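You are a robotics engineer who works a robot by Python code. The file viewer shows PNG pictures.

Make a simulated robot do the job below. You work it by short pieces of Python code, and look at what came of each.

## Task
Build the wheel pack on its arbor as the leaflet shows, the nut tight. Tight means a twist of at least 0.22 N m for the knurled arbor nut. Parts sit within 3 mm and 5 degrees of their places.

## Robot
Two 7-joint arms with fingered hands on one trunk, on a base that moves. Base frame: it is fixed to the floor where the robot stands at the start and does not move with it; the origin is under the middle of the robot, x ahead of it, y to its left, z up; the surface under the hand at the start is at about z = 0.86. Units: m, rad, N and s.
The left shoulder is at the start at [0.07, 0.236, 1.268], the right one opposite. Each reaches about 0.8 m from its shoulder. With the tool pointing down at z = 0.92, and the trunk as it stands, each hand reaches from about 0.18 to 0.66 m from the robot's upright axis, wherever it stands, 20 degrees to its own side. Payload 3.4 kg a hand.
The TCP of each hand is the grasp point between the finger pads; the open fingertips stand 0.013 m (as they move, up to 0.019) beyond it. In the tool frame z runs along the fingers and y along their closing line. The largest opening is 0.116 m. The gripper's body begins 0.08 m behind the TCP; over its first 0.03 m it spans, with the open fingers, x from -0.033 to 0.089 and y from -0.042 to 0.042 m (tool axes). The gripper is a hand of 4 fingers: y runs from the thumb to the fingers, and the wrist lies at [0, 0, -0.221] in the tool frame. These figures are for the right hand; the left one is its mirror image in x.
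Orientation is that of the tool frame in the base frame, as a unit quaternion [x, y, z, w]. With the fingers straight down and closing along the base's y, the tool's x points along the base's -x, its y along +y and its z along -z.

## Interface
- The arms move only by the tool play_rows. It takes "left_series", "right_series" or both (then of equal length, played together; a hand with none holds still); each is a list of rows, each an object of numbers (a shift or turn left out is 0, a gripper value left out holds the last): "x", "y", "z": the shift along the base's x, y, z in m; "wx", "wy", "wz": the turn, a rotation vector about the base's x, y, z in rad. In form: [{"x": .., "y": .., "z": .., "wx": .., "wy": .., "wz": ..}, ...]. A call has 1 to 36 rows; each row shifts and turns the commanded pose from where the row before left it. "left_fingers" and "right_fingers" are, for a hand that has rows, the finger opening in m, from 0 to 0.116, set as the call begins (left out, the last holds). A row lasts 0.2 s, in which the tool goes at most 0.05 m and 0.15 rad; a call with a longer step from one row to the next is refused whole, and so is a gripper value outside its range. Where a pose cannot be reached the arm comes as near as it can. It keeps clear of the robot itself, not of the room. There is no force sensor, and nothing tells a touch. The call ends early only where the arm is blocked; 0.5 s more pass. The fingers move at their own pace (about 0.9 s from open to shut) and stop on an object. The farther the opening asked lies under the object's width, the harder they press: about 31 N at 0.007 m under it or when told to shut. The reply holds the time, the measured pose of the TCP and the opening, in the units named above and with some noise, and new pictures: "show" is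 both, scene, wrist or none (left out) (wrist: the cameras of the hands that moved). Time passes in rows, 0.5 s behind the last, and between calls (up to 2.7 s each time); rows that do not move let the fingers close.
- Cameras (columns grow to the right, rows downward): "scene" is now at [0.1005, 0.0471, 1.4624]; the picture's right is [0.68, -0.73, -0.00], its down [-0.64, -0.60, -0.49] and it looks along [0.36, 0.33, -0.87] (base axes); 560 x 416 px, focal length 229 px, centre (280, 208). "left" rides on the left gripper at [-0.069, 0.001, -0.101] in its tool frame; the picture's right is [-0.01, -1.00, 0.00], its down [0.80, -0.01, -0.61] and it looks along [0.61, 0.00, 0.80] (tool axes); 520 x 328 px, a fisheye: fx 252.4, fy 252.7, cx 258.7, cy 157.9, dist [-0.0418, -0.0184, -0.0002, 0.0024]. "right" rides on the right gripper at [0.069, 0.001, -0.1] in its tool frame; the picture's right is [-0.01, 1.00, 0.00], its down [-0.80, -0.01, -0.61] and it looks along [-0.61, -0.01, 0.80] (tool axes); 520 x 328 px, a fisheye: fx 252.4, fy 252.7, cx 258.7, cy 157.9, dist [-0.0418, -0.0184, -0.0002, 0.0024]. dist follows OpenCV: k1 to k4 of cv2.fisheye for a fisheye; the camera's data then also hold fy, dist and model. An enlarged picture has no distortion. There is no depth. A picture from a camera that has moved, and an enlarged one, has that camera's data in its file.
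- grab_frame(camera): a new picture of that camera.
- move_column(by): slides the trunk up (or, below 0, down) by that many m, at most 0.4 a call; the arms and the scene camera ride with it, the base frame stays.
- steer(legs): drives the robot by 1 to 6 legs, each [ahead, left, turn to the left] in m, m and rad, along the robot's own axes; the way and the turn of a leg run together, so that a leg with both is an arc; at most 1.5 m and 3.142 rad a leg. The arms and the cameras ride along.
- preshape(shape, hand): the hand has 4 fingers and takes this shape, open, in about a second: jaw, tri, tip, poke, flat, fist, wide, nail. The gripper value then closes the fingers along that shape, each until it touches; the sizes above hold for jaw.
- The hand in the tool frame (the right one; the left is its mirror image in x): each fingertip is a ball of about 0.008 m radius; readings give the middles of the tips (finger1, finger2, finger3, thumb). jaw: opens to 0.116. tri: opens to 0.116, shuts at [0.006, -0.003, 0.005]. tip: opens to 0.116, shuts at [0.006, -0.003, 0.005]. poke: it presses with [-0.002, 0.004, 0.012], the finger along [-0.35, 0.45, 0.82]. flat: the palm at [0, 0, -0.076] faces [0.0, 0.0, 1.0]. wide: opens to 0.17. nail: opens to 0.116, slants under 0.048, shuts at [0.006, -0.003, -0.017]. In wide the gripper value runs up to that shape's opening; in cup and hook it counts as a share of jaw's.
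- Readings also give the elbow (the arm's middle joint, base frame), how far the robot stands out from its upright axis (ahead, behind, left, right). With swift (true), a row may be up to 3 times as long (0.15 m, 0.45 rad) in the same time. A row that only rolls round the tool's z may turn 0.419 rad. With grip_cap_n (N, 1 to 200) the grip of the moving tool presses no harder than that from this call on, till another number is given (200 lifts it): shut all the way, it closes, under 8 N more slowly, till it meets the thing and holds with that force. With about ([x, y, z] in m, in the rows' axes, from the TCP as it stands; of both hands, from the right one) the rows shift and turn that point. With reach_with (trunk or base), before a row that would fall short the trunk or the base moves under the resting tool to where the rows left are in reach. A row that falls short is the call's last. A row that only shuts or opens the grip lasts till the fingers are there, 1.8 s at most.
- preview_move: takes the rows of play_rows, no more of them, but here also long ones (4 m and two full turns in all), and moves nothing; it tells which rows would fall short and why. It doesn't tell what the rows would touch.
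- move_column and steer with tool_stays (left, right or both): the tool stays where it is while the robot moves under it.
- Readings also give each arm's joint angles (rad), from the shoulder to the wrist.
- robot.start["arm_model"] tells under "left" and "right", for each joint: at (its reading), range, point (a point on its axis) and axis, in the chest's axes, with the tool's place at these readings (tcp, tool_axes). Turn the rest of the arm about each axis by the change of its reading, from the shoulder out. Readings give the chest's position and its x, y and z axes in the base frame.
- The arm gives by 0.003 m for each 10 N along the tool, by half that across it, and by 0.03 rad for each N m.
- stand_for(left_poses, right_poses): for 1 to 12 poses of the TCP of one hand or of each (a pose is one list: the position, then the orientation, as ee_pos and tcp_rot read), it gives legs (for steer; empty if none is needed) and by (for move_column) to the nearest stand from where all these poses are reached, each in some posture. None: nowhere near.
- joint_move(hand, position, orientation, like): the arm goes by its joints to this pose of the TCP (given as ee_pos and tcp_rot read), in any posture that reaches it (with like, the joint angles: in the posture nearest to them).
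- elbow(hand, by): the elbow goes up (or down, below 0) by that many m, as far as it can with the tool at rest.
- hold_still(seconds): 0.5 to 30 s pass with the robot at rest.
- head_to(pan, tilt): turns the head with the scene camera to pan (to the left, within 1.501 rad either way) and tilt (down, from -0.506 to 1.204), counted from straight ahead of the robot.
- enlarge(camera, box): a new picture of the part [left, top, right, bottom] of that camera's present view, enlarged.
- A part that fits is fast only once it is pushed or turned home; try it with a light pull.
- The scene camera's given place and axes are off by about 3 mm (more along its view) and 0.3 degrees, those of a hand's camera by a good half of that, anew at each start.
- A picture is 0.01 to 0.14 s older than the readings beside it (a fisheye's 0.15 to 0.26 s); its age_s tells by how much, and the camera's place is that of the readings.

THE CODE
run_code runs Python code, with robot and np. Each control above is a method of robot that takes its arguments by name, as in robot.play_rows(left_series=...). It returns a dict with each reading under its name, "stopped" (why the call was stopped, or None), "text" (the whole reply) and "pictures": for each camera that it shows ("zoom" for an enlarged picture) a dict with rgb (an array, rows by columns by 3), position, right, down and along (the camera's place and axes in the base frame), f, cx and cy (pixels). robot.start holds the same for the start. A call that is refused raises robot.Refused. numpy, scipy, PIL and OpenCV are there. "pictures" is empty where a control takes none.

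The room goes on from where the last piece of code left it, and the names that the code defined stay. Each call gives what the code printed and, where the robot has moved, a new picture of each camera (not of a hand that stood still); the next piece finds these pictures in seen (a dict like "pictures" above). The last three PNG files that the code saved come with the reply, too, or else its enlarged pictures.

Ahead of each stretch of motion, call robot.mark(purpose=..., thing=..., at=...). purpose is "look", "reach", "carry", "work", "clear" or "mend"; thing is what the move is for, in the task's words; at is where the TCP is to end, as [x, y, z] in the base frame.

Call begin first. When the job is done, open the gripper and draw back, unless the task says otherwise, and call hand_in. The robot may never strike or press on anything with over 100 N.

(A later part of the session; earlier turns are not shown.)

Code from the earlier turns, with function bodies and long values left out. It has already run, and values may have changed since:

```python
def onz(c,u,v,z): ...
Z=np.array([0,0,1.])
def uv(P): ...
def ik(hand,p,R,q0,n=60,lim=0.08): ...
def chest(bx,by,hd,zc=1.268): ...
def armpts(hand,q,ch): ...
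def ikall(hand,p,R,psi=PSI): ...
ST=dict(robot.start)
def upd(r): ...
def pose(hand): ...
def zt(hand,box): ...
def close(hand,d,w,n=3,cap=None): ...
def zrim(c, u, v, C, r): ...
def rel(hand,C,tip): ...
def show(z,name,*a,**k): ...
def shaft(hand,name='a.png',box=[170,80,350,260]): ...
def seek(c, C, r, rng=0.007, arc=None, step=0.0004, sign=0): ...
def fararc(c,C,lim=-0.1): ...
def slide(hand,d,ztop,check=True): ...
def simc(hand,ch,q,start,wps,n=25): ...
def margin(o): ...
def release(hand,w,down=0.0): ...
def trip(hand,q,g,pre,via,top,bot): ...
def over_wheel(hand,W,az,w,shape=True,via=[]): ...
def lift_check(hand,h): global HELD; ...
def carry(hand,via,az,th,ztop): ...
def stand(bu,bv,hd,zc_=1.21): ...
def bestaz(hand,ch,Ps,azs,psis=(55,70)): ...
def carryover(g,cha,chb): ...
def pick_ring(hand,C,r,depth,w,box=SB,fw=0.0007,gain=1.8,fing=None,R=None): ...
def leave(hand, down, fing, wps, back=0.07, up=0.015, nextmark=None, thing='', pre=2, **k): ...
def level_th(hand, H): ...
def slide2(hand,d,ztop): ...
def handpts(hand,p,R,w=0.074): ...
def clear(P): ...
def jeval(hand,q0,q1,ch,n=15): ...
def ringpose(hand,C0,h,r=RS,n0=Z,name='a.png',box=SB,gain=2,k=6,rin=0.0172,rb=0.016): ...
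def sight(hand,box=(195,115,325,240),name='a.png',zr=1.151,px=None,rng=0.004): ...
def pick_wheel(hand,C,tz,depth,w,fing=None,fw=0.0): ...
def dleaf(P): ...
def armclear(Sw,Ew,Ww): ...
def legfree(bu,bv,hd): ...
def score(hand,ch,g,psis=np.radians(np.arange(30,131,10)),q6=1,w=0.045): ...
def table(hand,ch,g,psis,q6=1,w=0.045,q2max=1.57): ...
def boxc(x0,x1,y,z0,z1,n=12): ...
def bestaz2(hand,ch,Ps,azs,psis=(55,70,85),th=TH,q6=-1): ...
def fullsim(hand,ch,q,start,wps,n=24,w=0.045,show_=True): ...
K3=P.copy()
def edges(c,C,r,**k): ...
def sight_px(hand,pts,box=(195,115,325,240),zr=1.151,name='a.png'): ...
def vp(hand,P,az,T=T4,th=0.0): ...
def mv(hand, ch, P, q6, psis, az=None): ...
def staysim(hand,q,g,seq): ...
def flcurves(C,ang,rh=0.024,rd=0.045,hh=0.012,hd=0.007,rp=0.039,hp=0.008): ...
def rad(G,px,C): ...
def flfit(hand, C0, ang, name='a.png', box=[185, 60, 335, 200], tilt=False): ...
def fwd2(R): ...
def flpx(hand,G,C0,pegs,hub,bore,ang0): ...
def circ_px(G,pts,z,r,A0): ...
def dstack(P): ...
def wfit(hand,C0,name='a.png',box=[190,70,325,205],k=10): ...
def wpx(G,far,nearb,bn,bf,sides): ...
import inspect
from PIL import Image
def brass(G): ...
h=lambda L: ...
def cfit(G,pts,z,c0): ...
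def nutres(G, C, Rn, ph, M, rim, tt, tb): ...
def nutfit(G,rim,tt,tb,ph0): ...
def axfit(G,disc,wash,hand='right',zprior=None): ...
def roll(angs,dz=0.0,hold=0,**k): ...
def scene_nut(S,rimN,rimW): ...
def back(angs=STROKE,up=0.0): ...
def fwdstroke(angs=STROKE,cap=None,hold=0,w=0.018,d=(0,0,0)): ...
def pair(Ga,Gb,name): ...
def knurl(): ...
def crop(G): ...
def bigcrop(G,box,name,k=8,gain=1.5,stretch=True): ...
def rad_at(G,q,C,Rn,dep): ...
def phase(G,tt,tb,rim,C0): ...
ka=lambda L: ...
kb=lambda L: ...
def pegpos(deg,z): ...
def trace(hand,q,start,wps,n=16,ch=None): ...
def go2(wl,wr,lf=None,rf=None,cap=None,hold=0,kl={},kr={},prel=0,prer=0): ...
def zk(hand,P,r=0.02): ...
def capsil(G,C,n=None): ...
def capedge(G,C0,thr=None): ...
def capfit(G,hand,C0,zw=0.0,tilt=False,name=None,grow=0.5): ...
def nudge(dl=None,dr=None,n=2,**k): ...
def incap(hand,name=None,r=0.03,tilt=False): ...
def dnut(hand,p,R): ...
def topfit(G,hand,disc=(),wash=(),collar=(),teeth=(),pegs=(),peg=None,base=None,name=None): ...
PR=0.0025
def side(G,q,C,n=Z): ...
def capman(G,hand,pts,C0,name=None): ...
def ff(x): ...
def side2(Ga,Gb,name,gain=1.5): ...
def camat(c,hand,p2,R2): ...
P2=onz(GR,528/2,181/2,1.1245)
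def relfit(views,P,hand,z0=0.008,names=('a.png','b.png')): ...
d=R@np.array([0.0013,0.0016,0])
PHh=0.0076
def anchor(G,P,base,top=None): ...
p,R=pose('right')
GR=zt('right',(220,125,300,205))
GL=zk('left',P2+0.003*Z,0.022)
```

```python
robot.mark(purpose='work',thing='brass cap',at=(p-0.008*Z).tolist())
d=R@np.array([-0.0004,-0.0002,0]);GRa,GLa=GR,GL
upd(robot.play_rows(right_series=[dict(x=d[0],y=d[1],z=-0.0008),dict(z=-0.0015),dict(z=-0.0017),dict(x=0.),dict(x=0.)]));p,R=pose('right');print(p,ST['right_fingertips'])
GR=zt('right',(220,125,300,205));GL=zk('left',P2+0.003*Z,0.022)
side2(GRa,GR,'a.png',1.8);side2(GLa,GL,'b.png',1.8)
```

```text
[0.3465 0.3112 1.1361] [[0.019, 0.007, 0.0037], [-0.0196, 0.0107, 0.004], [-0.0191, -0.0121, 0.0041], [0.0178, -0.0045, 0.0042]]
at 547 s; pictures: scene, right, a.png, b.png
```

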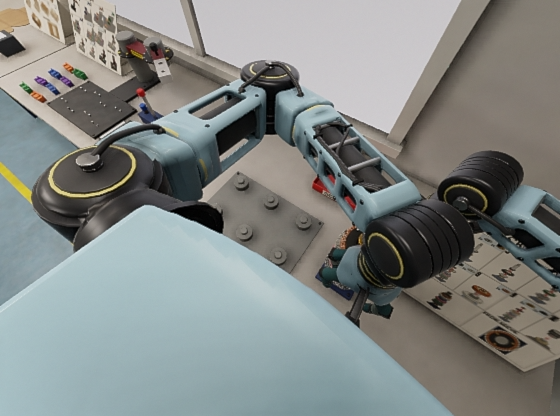

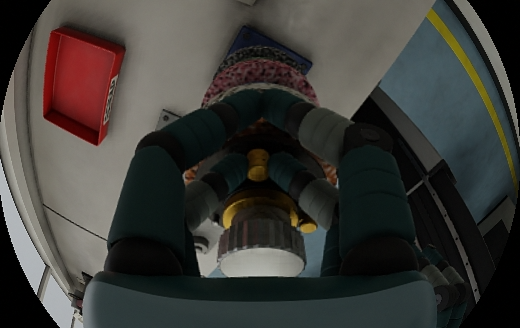

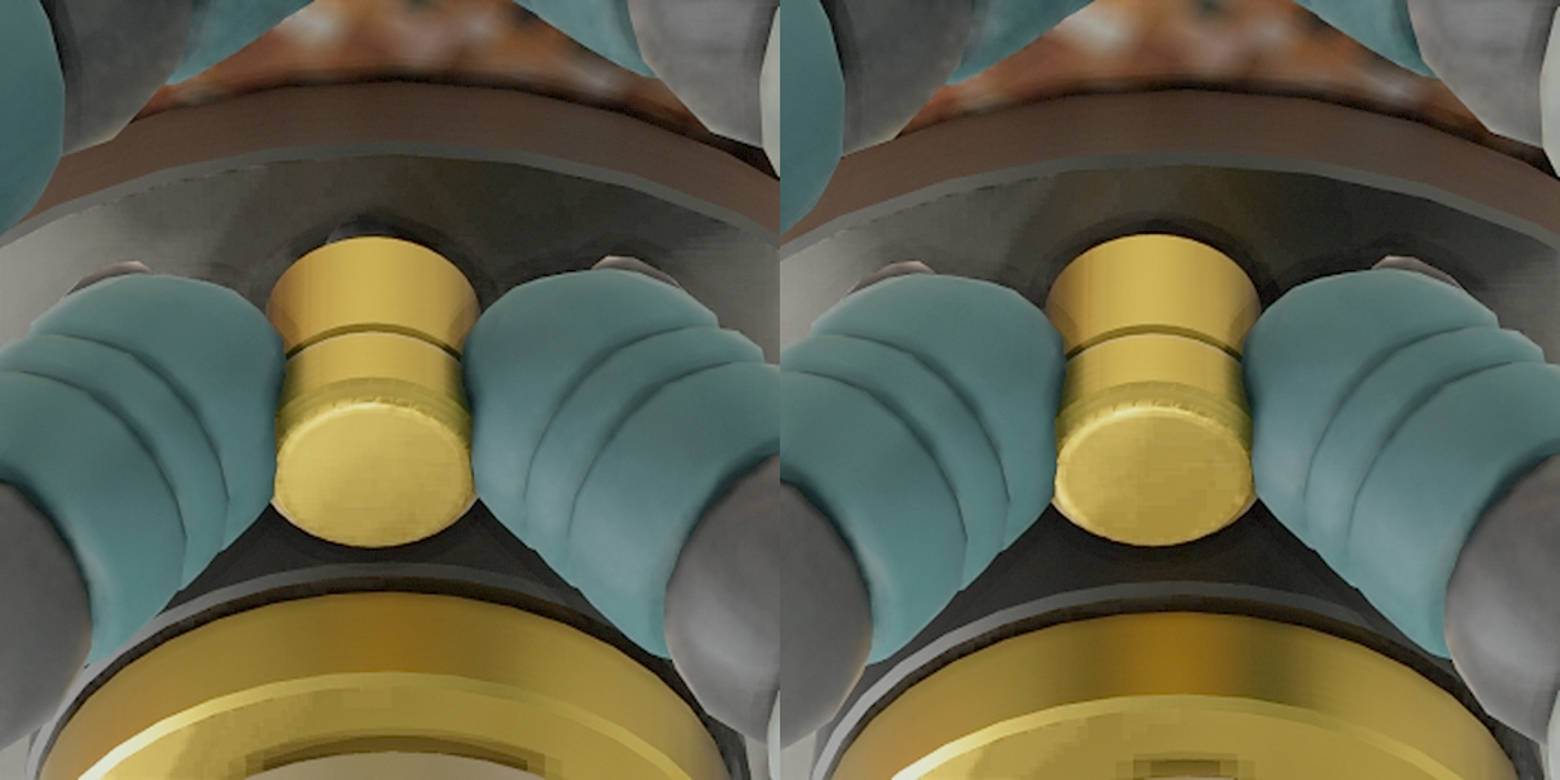

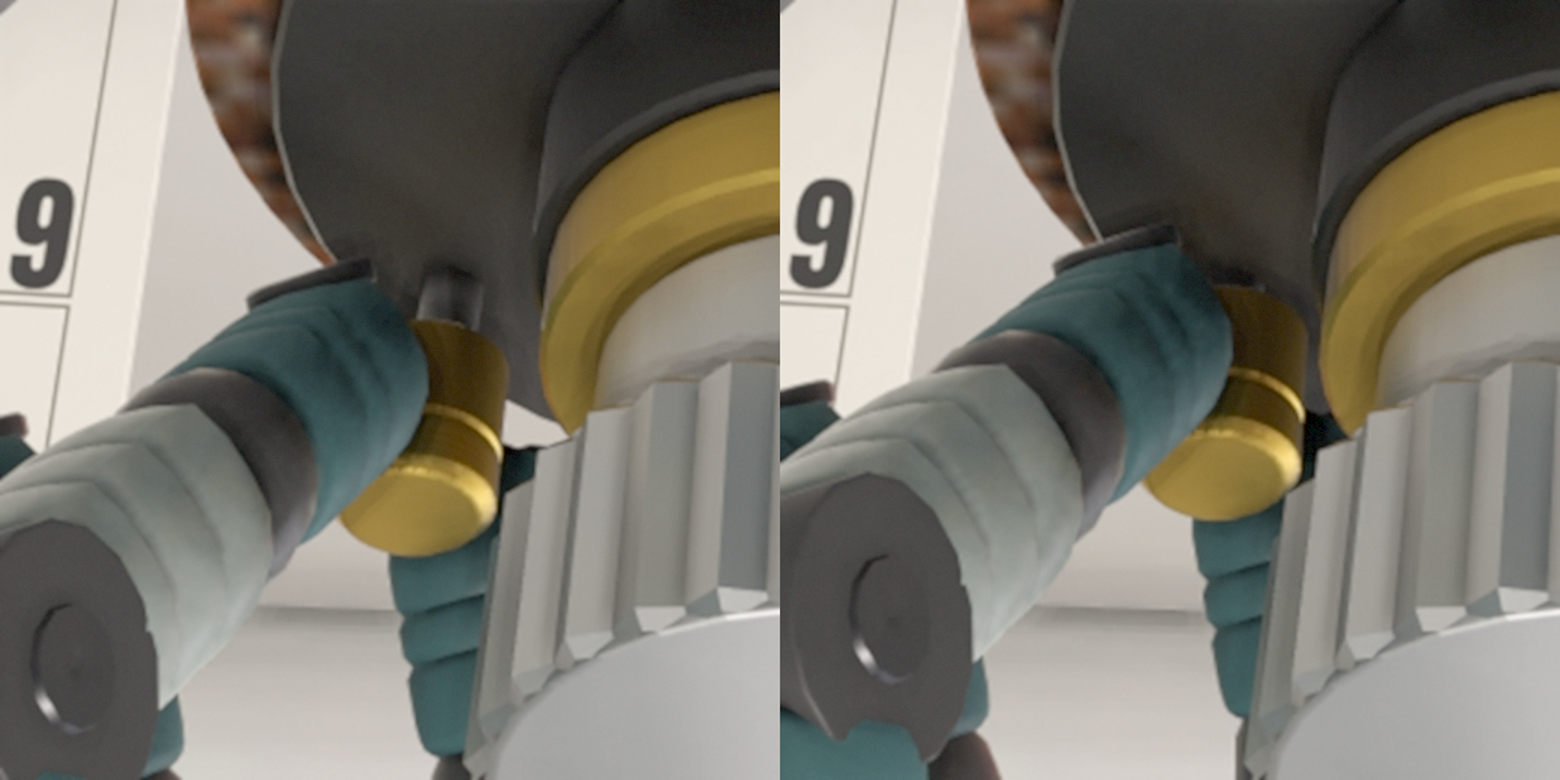

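```python
d=R@np.array([0.0006,0.0002,0]);GRa,GLa=GR,GL
upd(robot.play_rows(right_series=[dict(x=d[0],y=d[1],z=-0.002),dict(z=-0.002),dict(z=-0.0015),dict(x=0.)]));p,R=pose('right');print(p,ST['right_fingertips'])
GR=zt('right',(220,125,300,205));GL=zk('left',P2+0.003*Z,0.022)
side2(GRa,GR,'a.png',1.8);side2(GLa,GL,'b.png',1.8)
```

```text
[0.3485 0.3105 1.13  ] [[0.019, 0.007, 0.0037], [-0.0196, 0.0107, 0.004], [-0.0191, -0.0121, 0.0041], [0.0178, -0.0045, 0.0042]]
at 548 s; pictures: scene, right, a.png, b.png
```

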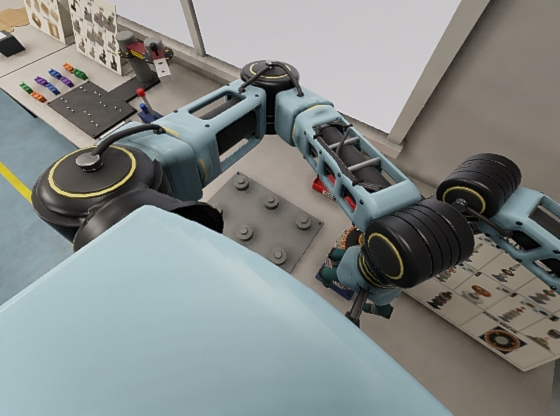

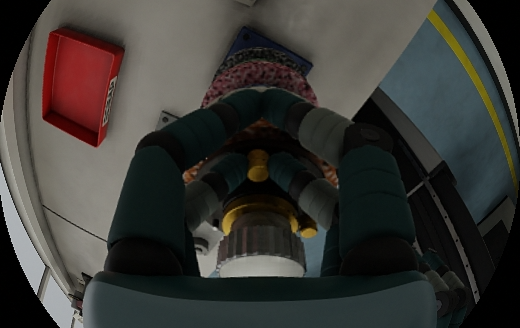

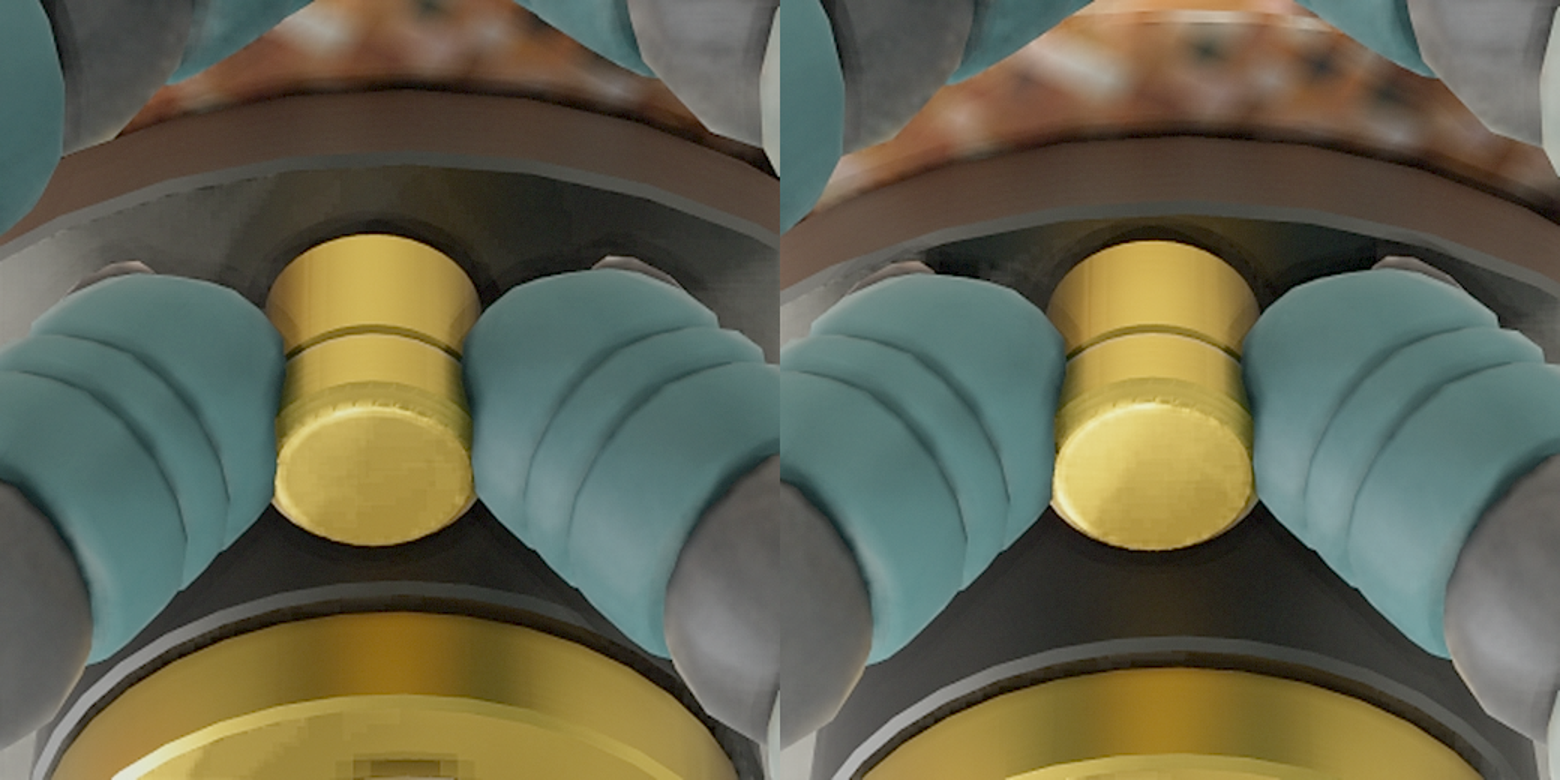

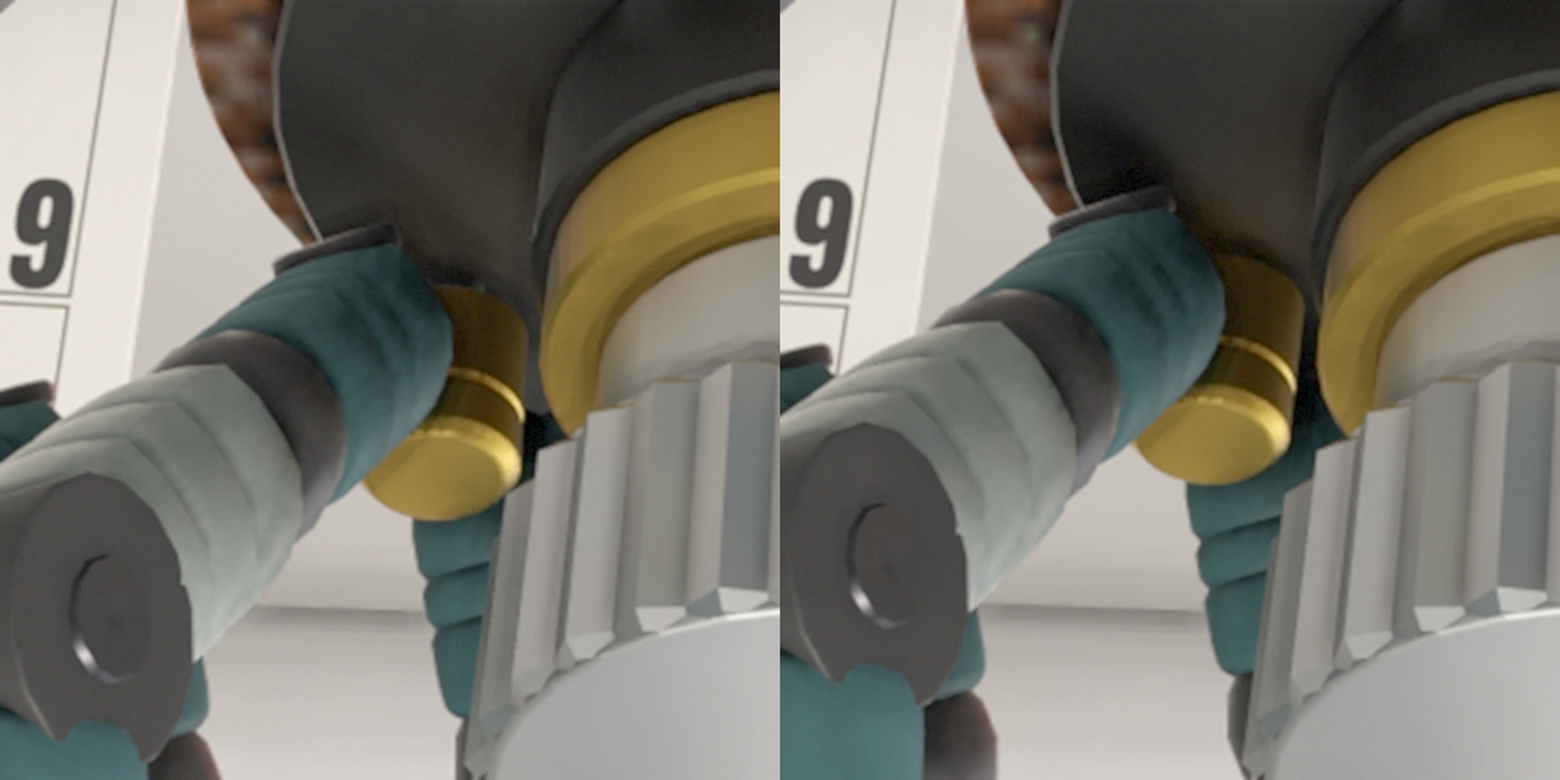

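```python
GRa,GLa=GR,GL
upd(robot.play_rows(right_series=[dict(z=-0.002),dict(z=-0.0015),dict(z=-0.0015),dict(x=0.)]));p,R=pose('right');print(p,ST['right_fingertips'],robot.preview_move(right_series=[dict(x=0.)])['text'])
GR=zt('right',(220,125,300,205));GL=zk('left',P2+0.003*Z,0.022)
side2(GRa,GR,'a.png',1.8);side2(GLa,GL,'b.png',1.8)
```

```text
[0.3479 0.3097 1.1321] [[0.019, 0.007, 0.0037], [-0.0196, 0.0107, 0.004], [-0.0191, -0.0121, 0.0041], [0.0178, -0.0045, 0.0042]] every row is in reach
right fingertips at the last pose, as now bent (base frame): [[0.357, 0.292, 1.121], [0.326, 0.315, 1.121], [0.342, 0.333, 1.121], [0.364, 0.302, 1.121]]
at 549 s; pictures: scene, a.png, b.png
```

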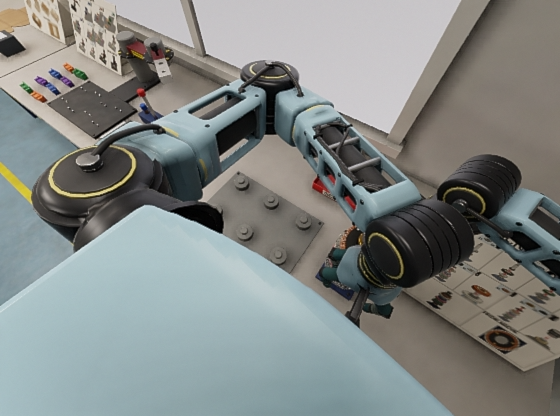

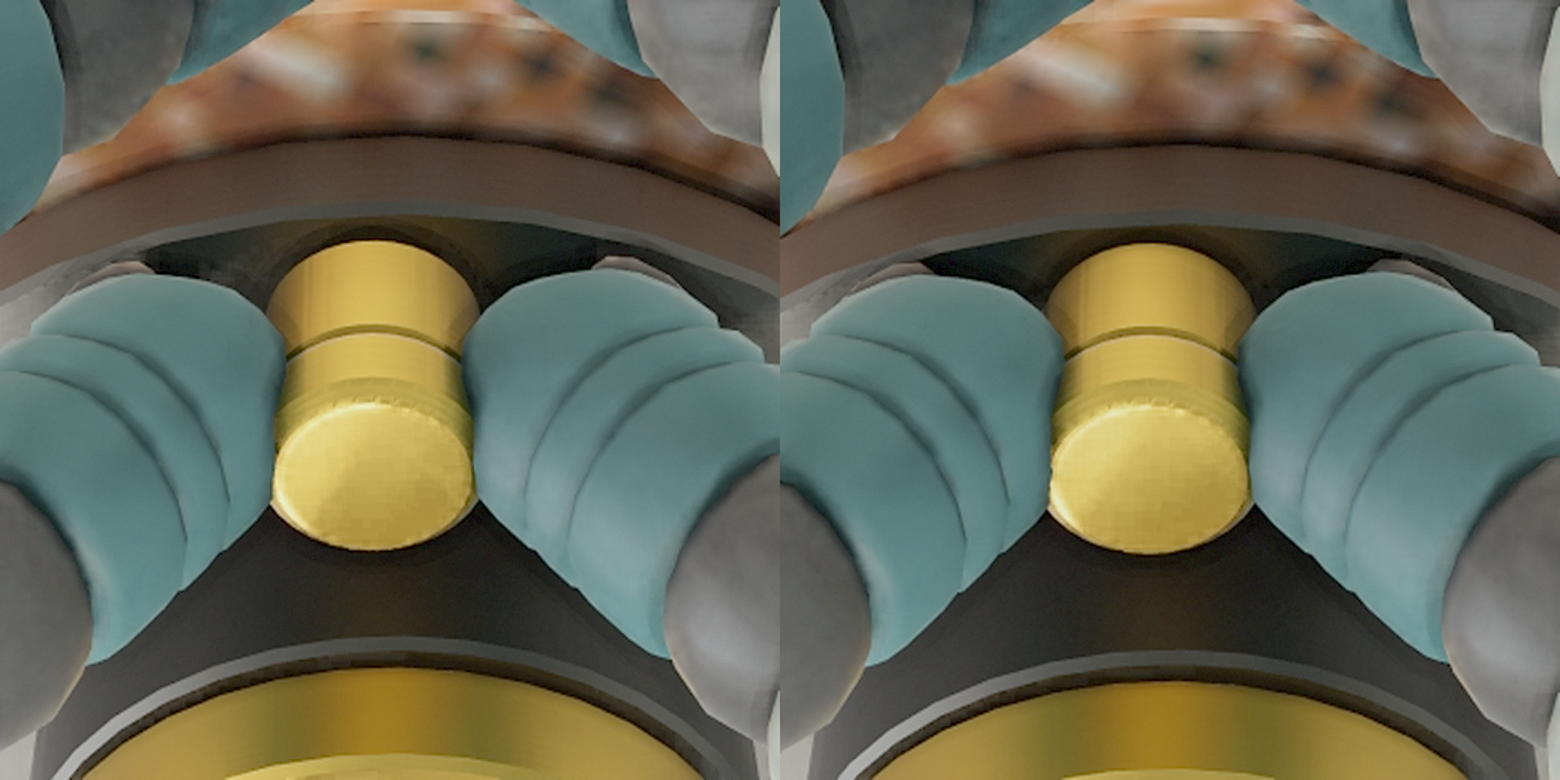

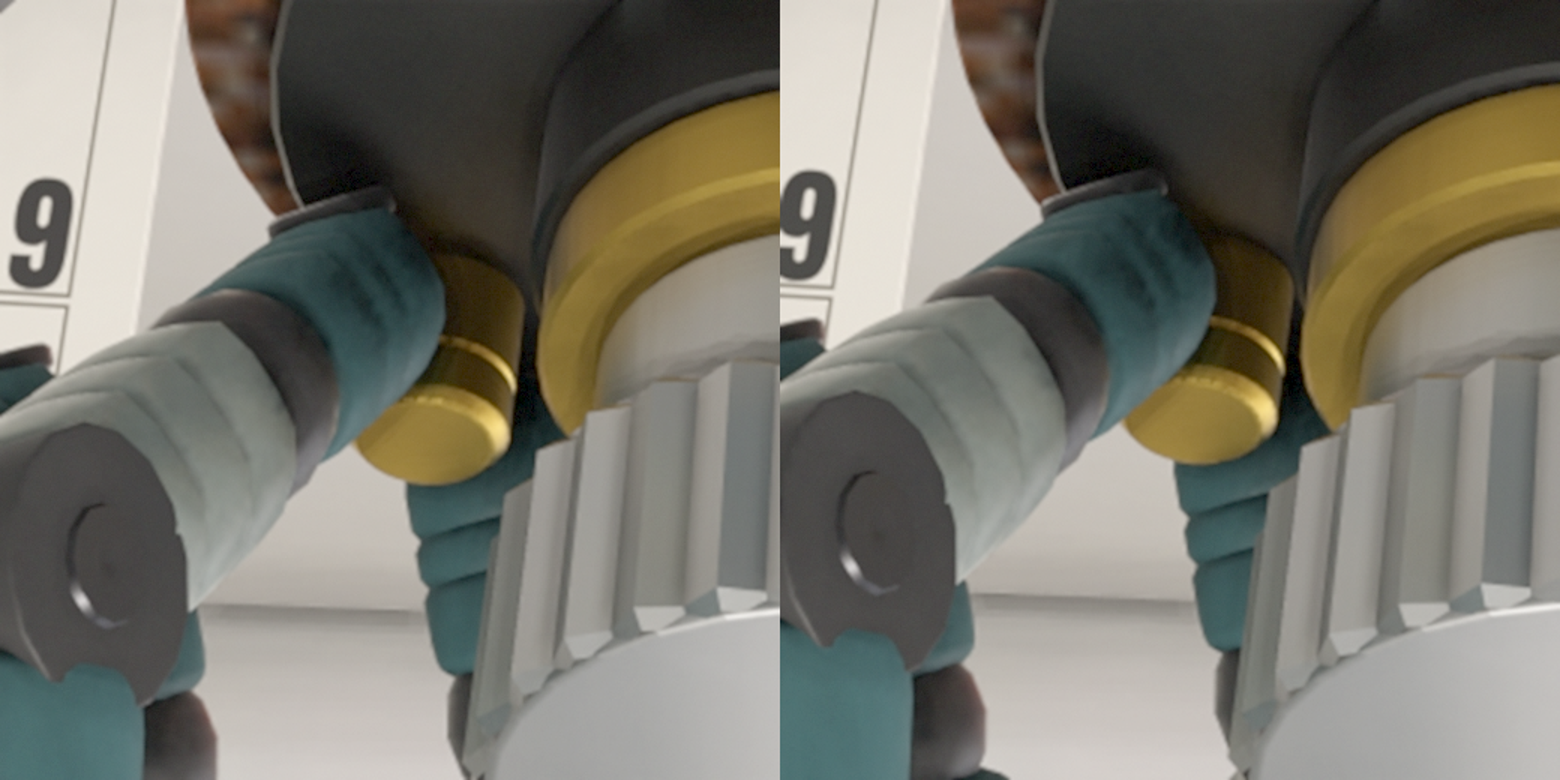

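```python
upd(robot.play_rows(right_series=[dict(z=0.003),dict(z=0.003),dict(z=0.0016),dict(x=0.)]));print(pose('right')[0])
GRa=zt('right',(220,125,300,205));GLa=zk('left',P2+0.003*Z,0.022)
side2(GR,GRa,'a.png',1.8);side2(GL,GLa,'b.png',1.8)
```

```text
[0.3481 0.3109 1.133 ]
at 550 s; pictures: scene, a.png, b.png
```

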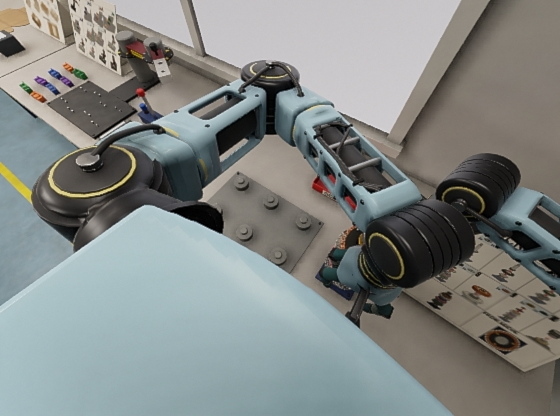

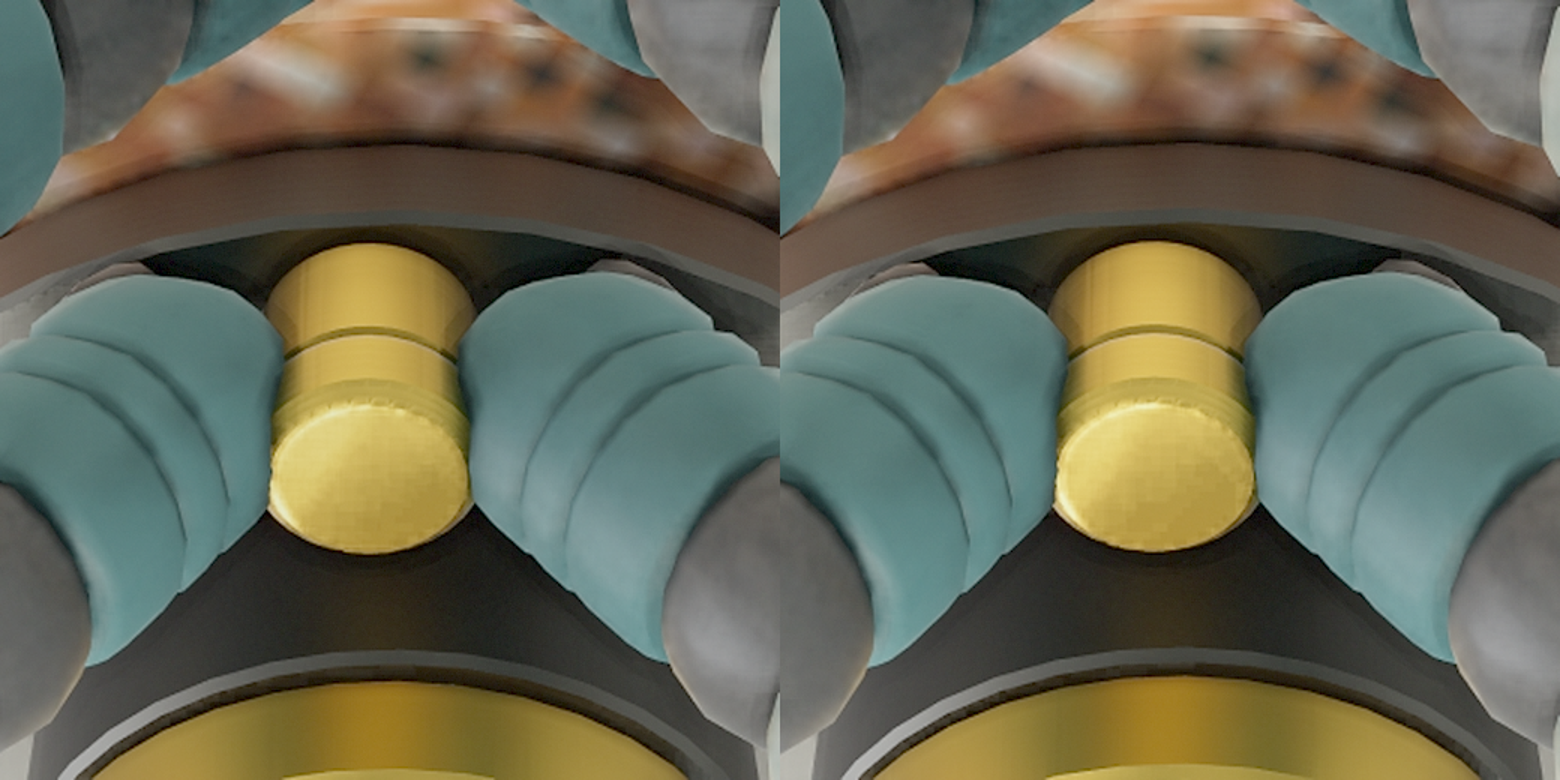

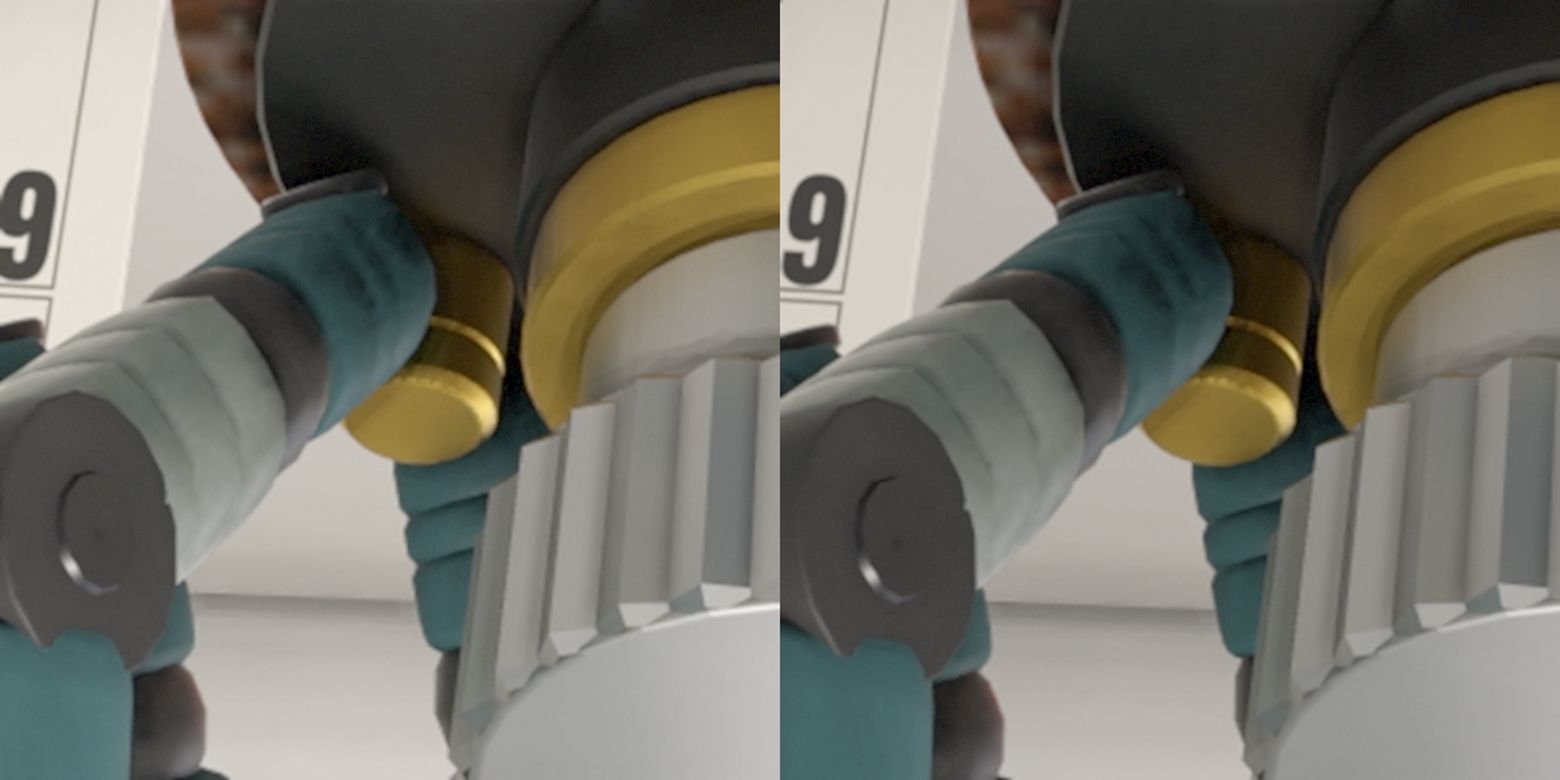

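```python
upd(robot.play_rows(right_series=[dict(z=0.001),dict(x=0.)]))
GRa=zt('right',(220,125,300,205));GLa=zk('left',P2+0.003*Z,0.022);print(pose('right')[0])
robot.mark(purpose='clear',thing='brass cap',at=(pose('right')[0]+0.04*Z).tolist())
close('right',[0,0,0],0.026,n=2);print(pose('right')[0])
GR=zt('right',(220,125,300,205));GL=zk('left',P2+0.003*Z,0.022)
side2(GRa,GR,'a.png',1.8);side2(GLa,GL,'b.png',1.8);print(ST['text'])
```

```text
[0.346  0.3108 1.1337]
[0.3462 0.311  1.1335]
t: 551.7
left_ee_pos: [0.1979, 0.3098, 1.1682]
left_tcp_rot: [0.983, 0.182, 0.001, 0.002]
left_grip_width: 0.0594
left_shape: jaw
left_fingertips: [[-0.0193, 0.038, 0.0046], [0.0188, 0.0384, 0.0037], [0.0187, -0.0371, 0.0054], [-0.0188, -0.0381, 0.0053]]
left_joint angles: [1.382, 0.312, -1.491, 2.316, 1.445, -1.707, 0.592]
left_elbow: [0.2349, 0.6098, 1.3534]
right_ee_pos: [0.3462, 0.311, 1.1335]
right_tcp_rot: [0.934, -0.358, 0.0, -0.002]
right_grip_width: 0.0261
right_shape: jaw
right_fingertips: [[0.019, 0.0209, 0.0042], [-0.0191, 0.0209, 0.0052], [-0.0183, -0.0208, 0.0036], [0.018, -0.0214, 0.0048]]
right_joint angles: [1.307, 0.417, -1.456, 1.899, -1.799, 1.651, 0.806]
right_elbow: [0.3361, 0.0063, 1.3379]
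right joints allow a turn about the tool's z of: [2.269, -3.84]
trunk travel left (down, up): [-0.908, 0.032]
robot x, y, heading: [-0.0444, 0.2612, 0.191]
stands out: [0.455, 0.263, 0.357, 0.378]
chest position: [-0.0357, 0.2597, 1.4015]
chest axes: [[0.9821, 0.1885, -0.0027], [-0.1885, 0.9821, 0.0001], [0.0027, 0.0004, 1.0]]
head pan, tilt: [0.754, 1.059]
at 552 s; pictures: scene, right, a.png, b.png
```

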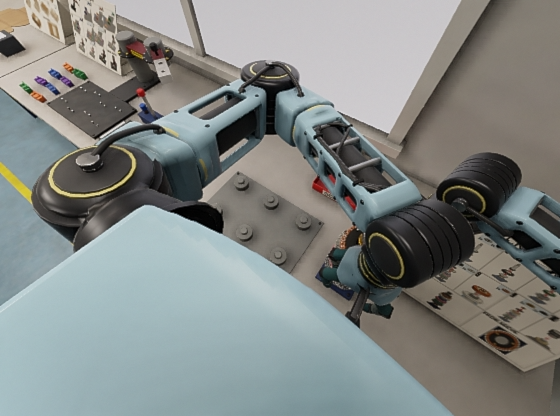

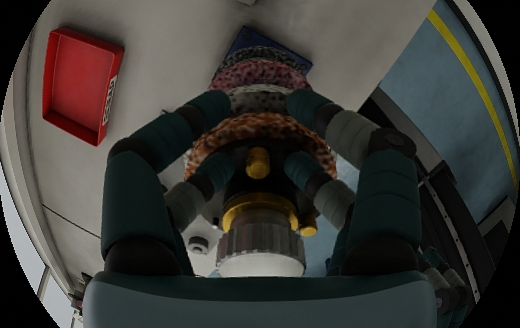

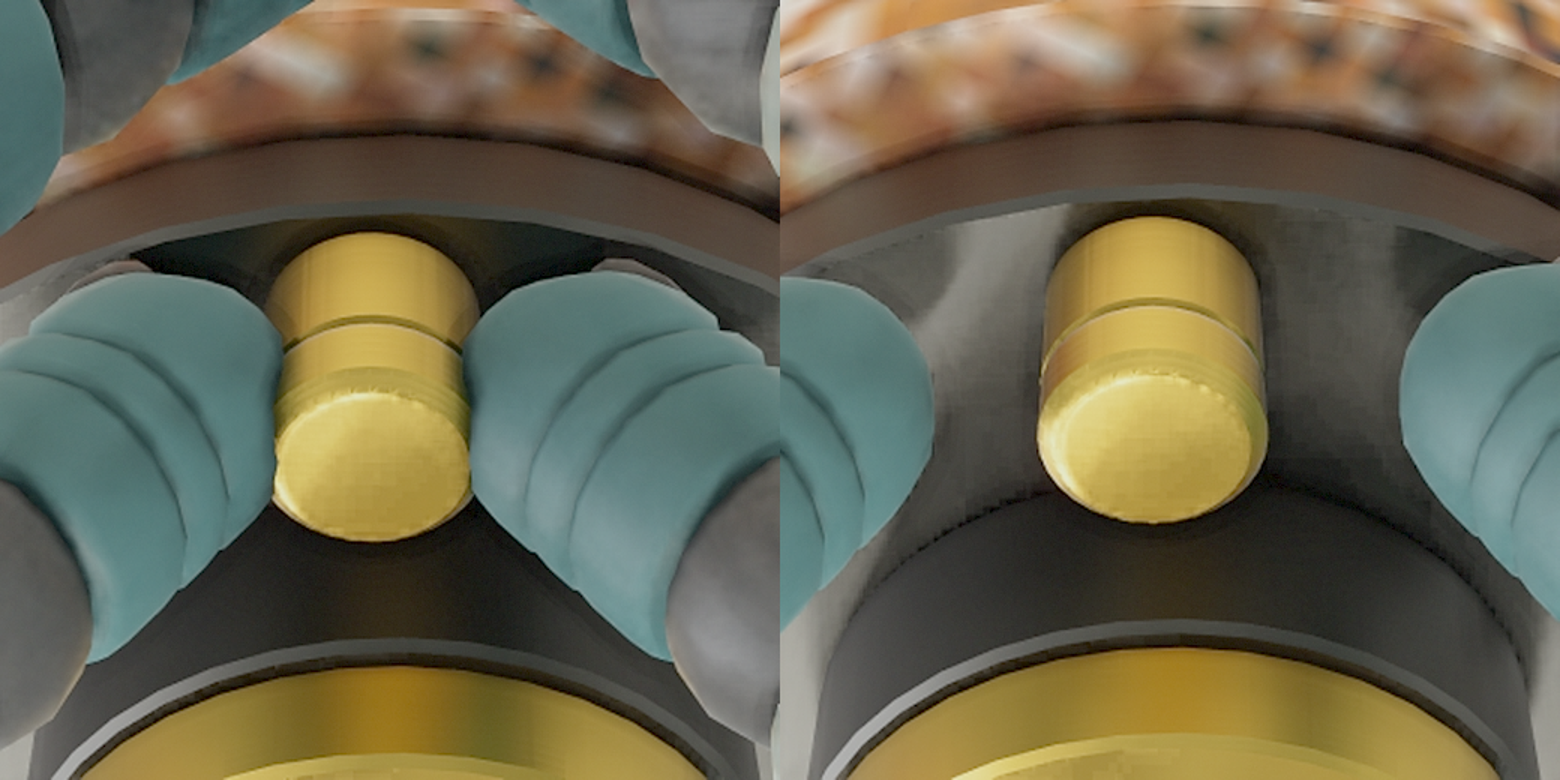

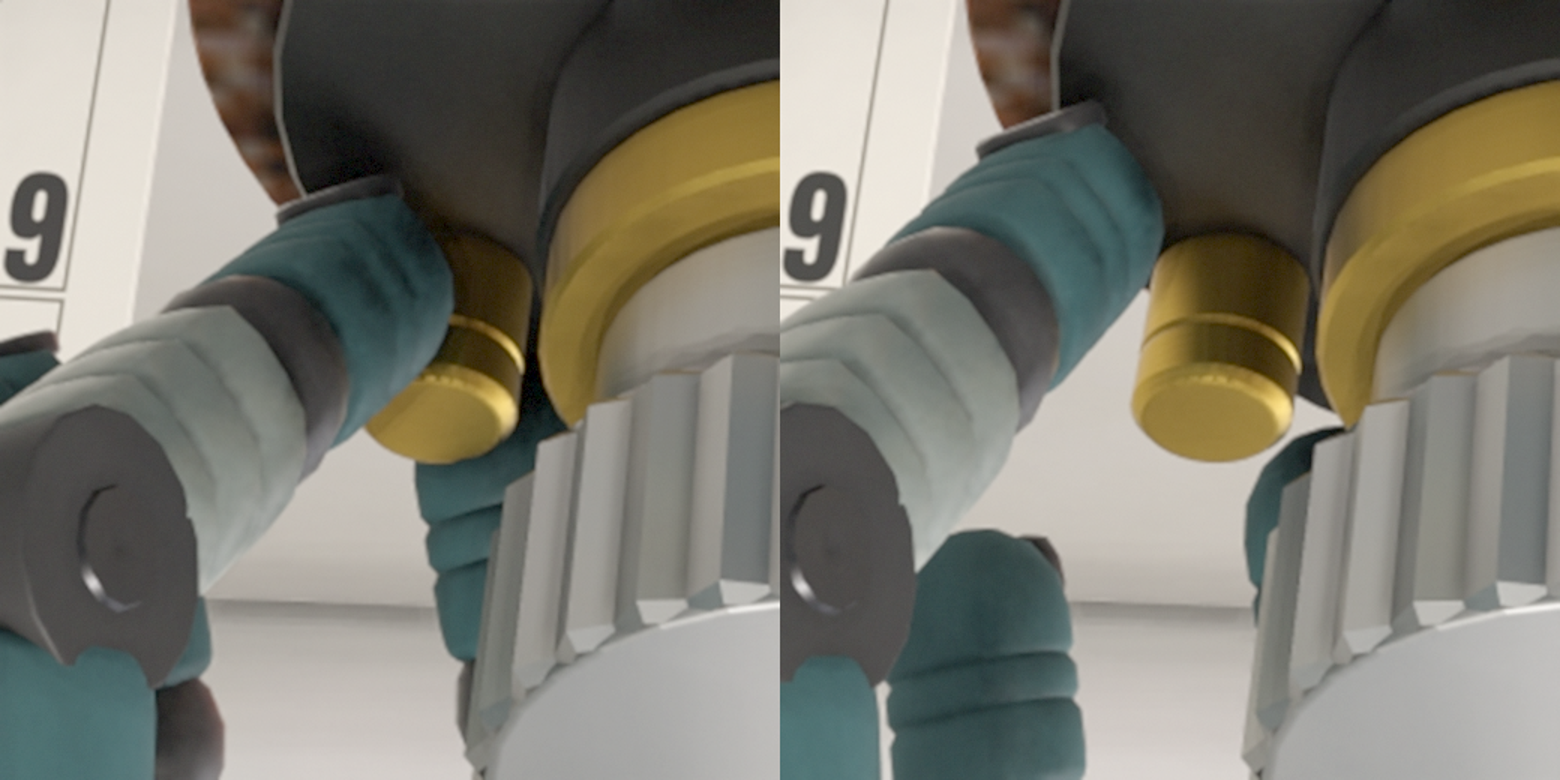

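```python
import types
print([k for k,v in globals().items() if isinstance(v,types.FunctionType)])
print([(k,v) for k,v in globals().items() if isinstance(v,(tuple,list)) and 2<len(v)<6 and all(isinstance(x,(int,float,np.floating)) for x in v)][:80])
print(uv(K3))
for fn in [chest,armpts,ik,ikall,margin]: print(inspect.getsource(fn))
g=robot.grab_frame(camera='right')['pictures']['right'];Image.fromarray((255*(g['rgb']/255.)**0.55).astype(np.uint8)).resize((1040,656)).save('a.png')
```

```text
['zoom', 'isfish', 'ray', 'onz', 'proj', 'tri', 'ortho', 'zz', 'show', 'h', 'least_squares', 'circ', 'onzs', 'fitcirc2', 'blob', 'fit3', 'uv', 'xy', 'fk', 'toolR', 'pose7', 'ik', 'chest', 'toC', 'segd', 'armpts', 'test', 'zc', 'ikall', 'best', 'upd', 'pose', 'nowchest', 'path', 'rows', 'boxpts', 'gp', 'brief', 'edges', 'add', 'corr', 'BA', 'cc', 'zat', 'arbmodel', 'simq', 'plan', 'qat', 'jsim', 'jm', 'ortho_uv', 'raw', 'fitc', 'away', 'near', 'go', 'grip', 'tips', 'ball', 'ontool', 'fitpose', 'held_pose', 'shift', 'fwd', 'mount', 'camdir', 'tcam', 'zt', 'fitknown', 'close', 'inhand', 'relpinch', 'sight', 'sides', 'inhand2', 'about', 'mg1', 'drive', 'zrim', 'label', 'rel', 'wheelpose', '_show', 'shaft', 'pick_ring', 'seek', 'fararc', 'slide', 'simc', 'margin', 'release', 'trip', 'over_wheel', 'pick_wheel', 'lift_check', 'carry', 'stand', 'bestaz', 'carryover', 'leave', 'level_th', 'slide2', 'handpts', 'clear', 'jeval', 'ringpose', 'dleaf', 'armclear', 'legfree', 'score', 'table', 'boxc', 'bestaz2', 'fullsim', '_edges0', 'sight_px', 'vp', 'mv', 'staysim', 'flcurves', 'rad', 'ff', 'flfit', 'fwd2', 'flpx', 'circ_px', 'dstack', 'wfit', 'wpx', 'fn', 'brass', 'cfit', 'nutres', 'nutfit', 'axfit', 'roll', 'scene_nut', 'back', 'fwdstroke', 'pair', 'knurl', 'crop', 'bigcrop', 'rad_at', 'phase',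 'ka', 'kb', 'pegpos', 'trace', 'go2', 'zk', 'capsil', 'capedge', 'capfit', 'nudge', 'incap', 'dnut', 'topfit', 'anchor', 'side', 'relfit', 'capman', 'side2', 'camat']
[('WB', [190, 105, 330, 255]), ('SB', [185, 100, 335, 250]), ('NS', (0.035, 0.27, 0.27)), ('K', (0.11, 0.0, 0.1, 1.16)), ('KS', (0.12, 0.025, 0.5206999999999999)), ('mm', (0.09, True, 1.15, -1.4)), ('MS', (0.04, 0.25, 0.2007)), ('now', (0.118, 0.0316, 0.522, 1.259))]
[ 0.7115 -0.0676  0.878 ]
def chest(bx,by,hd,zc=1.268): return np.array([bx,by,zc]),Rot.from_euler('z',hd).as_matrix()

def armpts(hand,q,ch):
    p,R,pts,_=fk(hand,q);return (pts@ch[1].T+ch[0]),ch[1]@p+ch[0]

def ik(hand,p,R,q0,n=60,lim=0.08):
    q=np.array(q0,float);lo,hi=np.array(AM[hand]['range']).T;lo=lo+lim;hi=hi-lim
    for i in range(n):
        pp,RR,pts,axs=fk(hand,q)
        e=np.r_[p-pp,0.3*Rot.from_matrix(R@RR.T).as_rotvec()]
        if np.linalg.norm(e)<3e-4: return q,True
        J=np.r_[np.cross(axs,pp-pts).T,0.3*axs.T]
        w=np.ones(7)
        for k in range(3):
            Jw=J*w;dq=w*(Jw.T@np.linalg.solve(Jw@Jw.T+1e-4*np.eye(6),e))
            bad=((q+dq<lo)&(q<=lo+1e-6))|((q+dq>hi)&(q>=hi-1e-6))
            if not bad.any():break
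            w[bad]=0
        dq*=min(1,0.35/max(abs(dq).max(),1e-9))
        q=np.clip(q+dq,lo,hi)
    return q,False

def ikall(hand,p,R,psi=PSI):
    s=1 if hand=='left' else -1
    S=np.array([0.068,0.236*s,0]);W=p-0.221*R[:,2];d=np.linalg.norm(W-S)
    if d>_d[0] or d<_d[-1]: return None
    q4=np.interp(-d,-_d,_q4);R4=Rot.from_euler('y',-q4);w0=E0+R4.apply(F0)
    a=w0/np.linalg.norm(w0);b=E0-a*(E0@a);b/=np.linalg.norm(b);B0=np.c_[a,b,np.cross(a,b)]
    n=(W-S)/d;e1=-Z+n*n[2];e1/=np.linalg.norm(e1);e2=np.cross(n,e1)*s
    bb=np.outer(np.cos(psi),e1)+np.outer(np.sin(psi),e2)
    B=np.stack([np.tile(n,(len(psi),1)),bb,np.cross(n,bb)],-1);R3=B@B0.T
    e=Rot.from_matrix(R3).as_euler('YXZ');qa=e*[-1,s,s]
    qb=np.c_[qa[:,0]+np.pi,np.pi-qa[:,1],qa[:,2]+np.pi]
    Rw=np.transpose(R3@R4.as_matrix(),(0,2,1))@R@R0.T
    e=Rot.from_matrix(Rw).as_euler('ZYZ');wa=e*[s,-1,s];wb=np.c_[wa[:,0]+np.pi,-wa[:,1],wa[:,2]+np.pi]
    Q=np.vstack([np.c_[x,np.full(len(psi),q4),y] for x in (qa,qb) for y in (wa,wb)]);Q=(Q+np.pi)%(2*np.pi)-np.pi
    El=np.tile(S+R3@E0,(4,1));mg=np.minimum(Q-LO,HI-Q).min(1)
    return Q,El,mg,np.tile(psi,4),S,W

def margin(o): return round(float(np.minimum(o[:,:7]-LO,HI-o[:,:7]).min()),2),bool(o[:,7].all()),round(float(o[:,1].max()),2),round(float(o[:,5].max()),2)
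at 552 s; pictures: a.png
```

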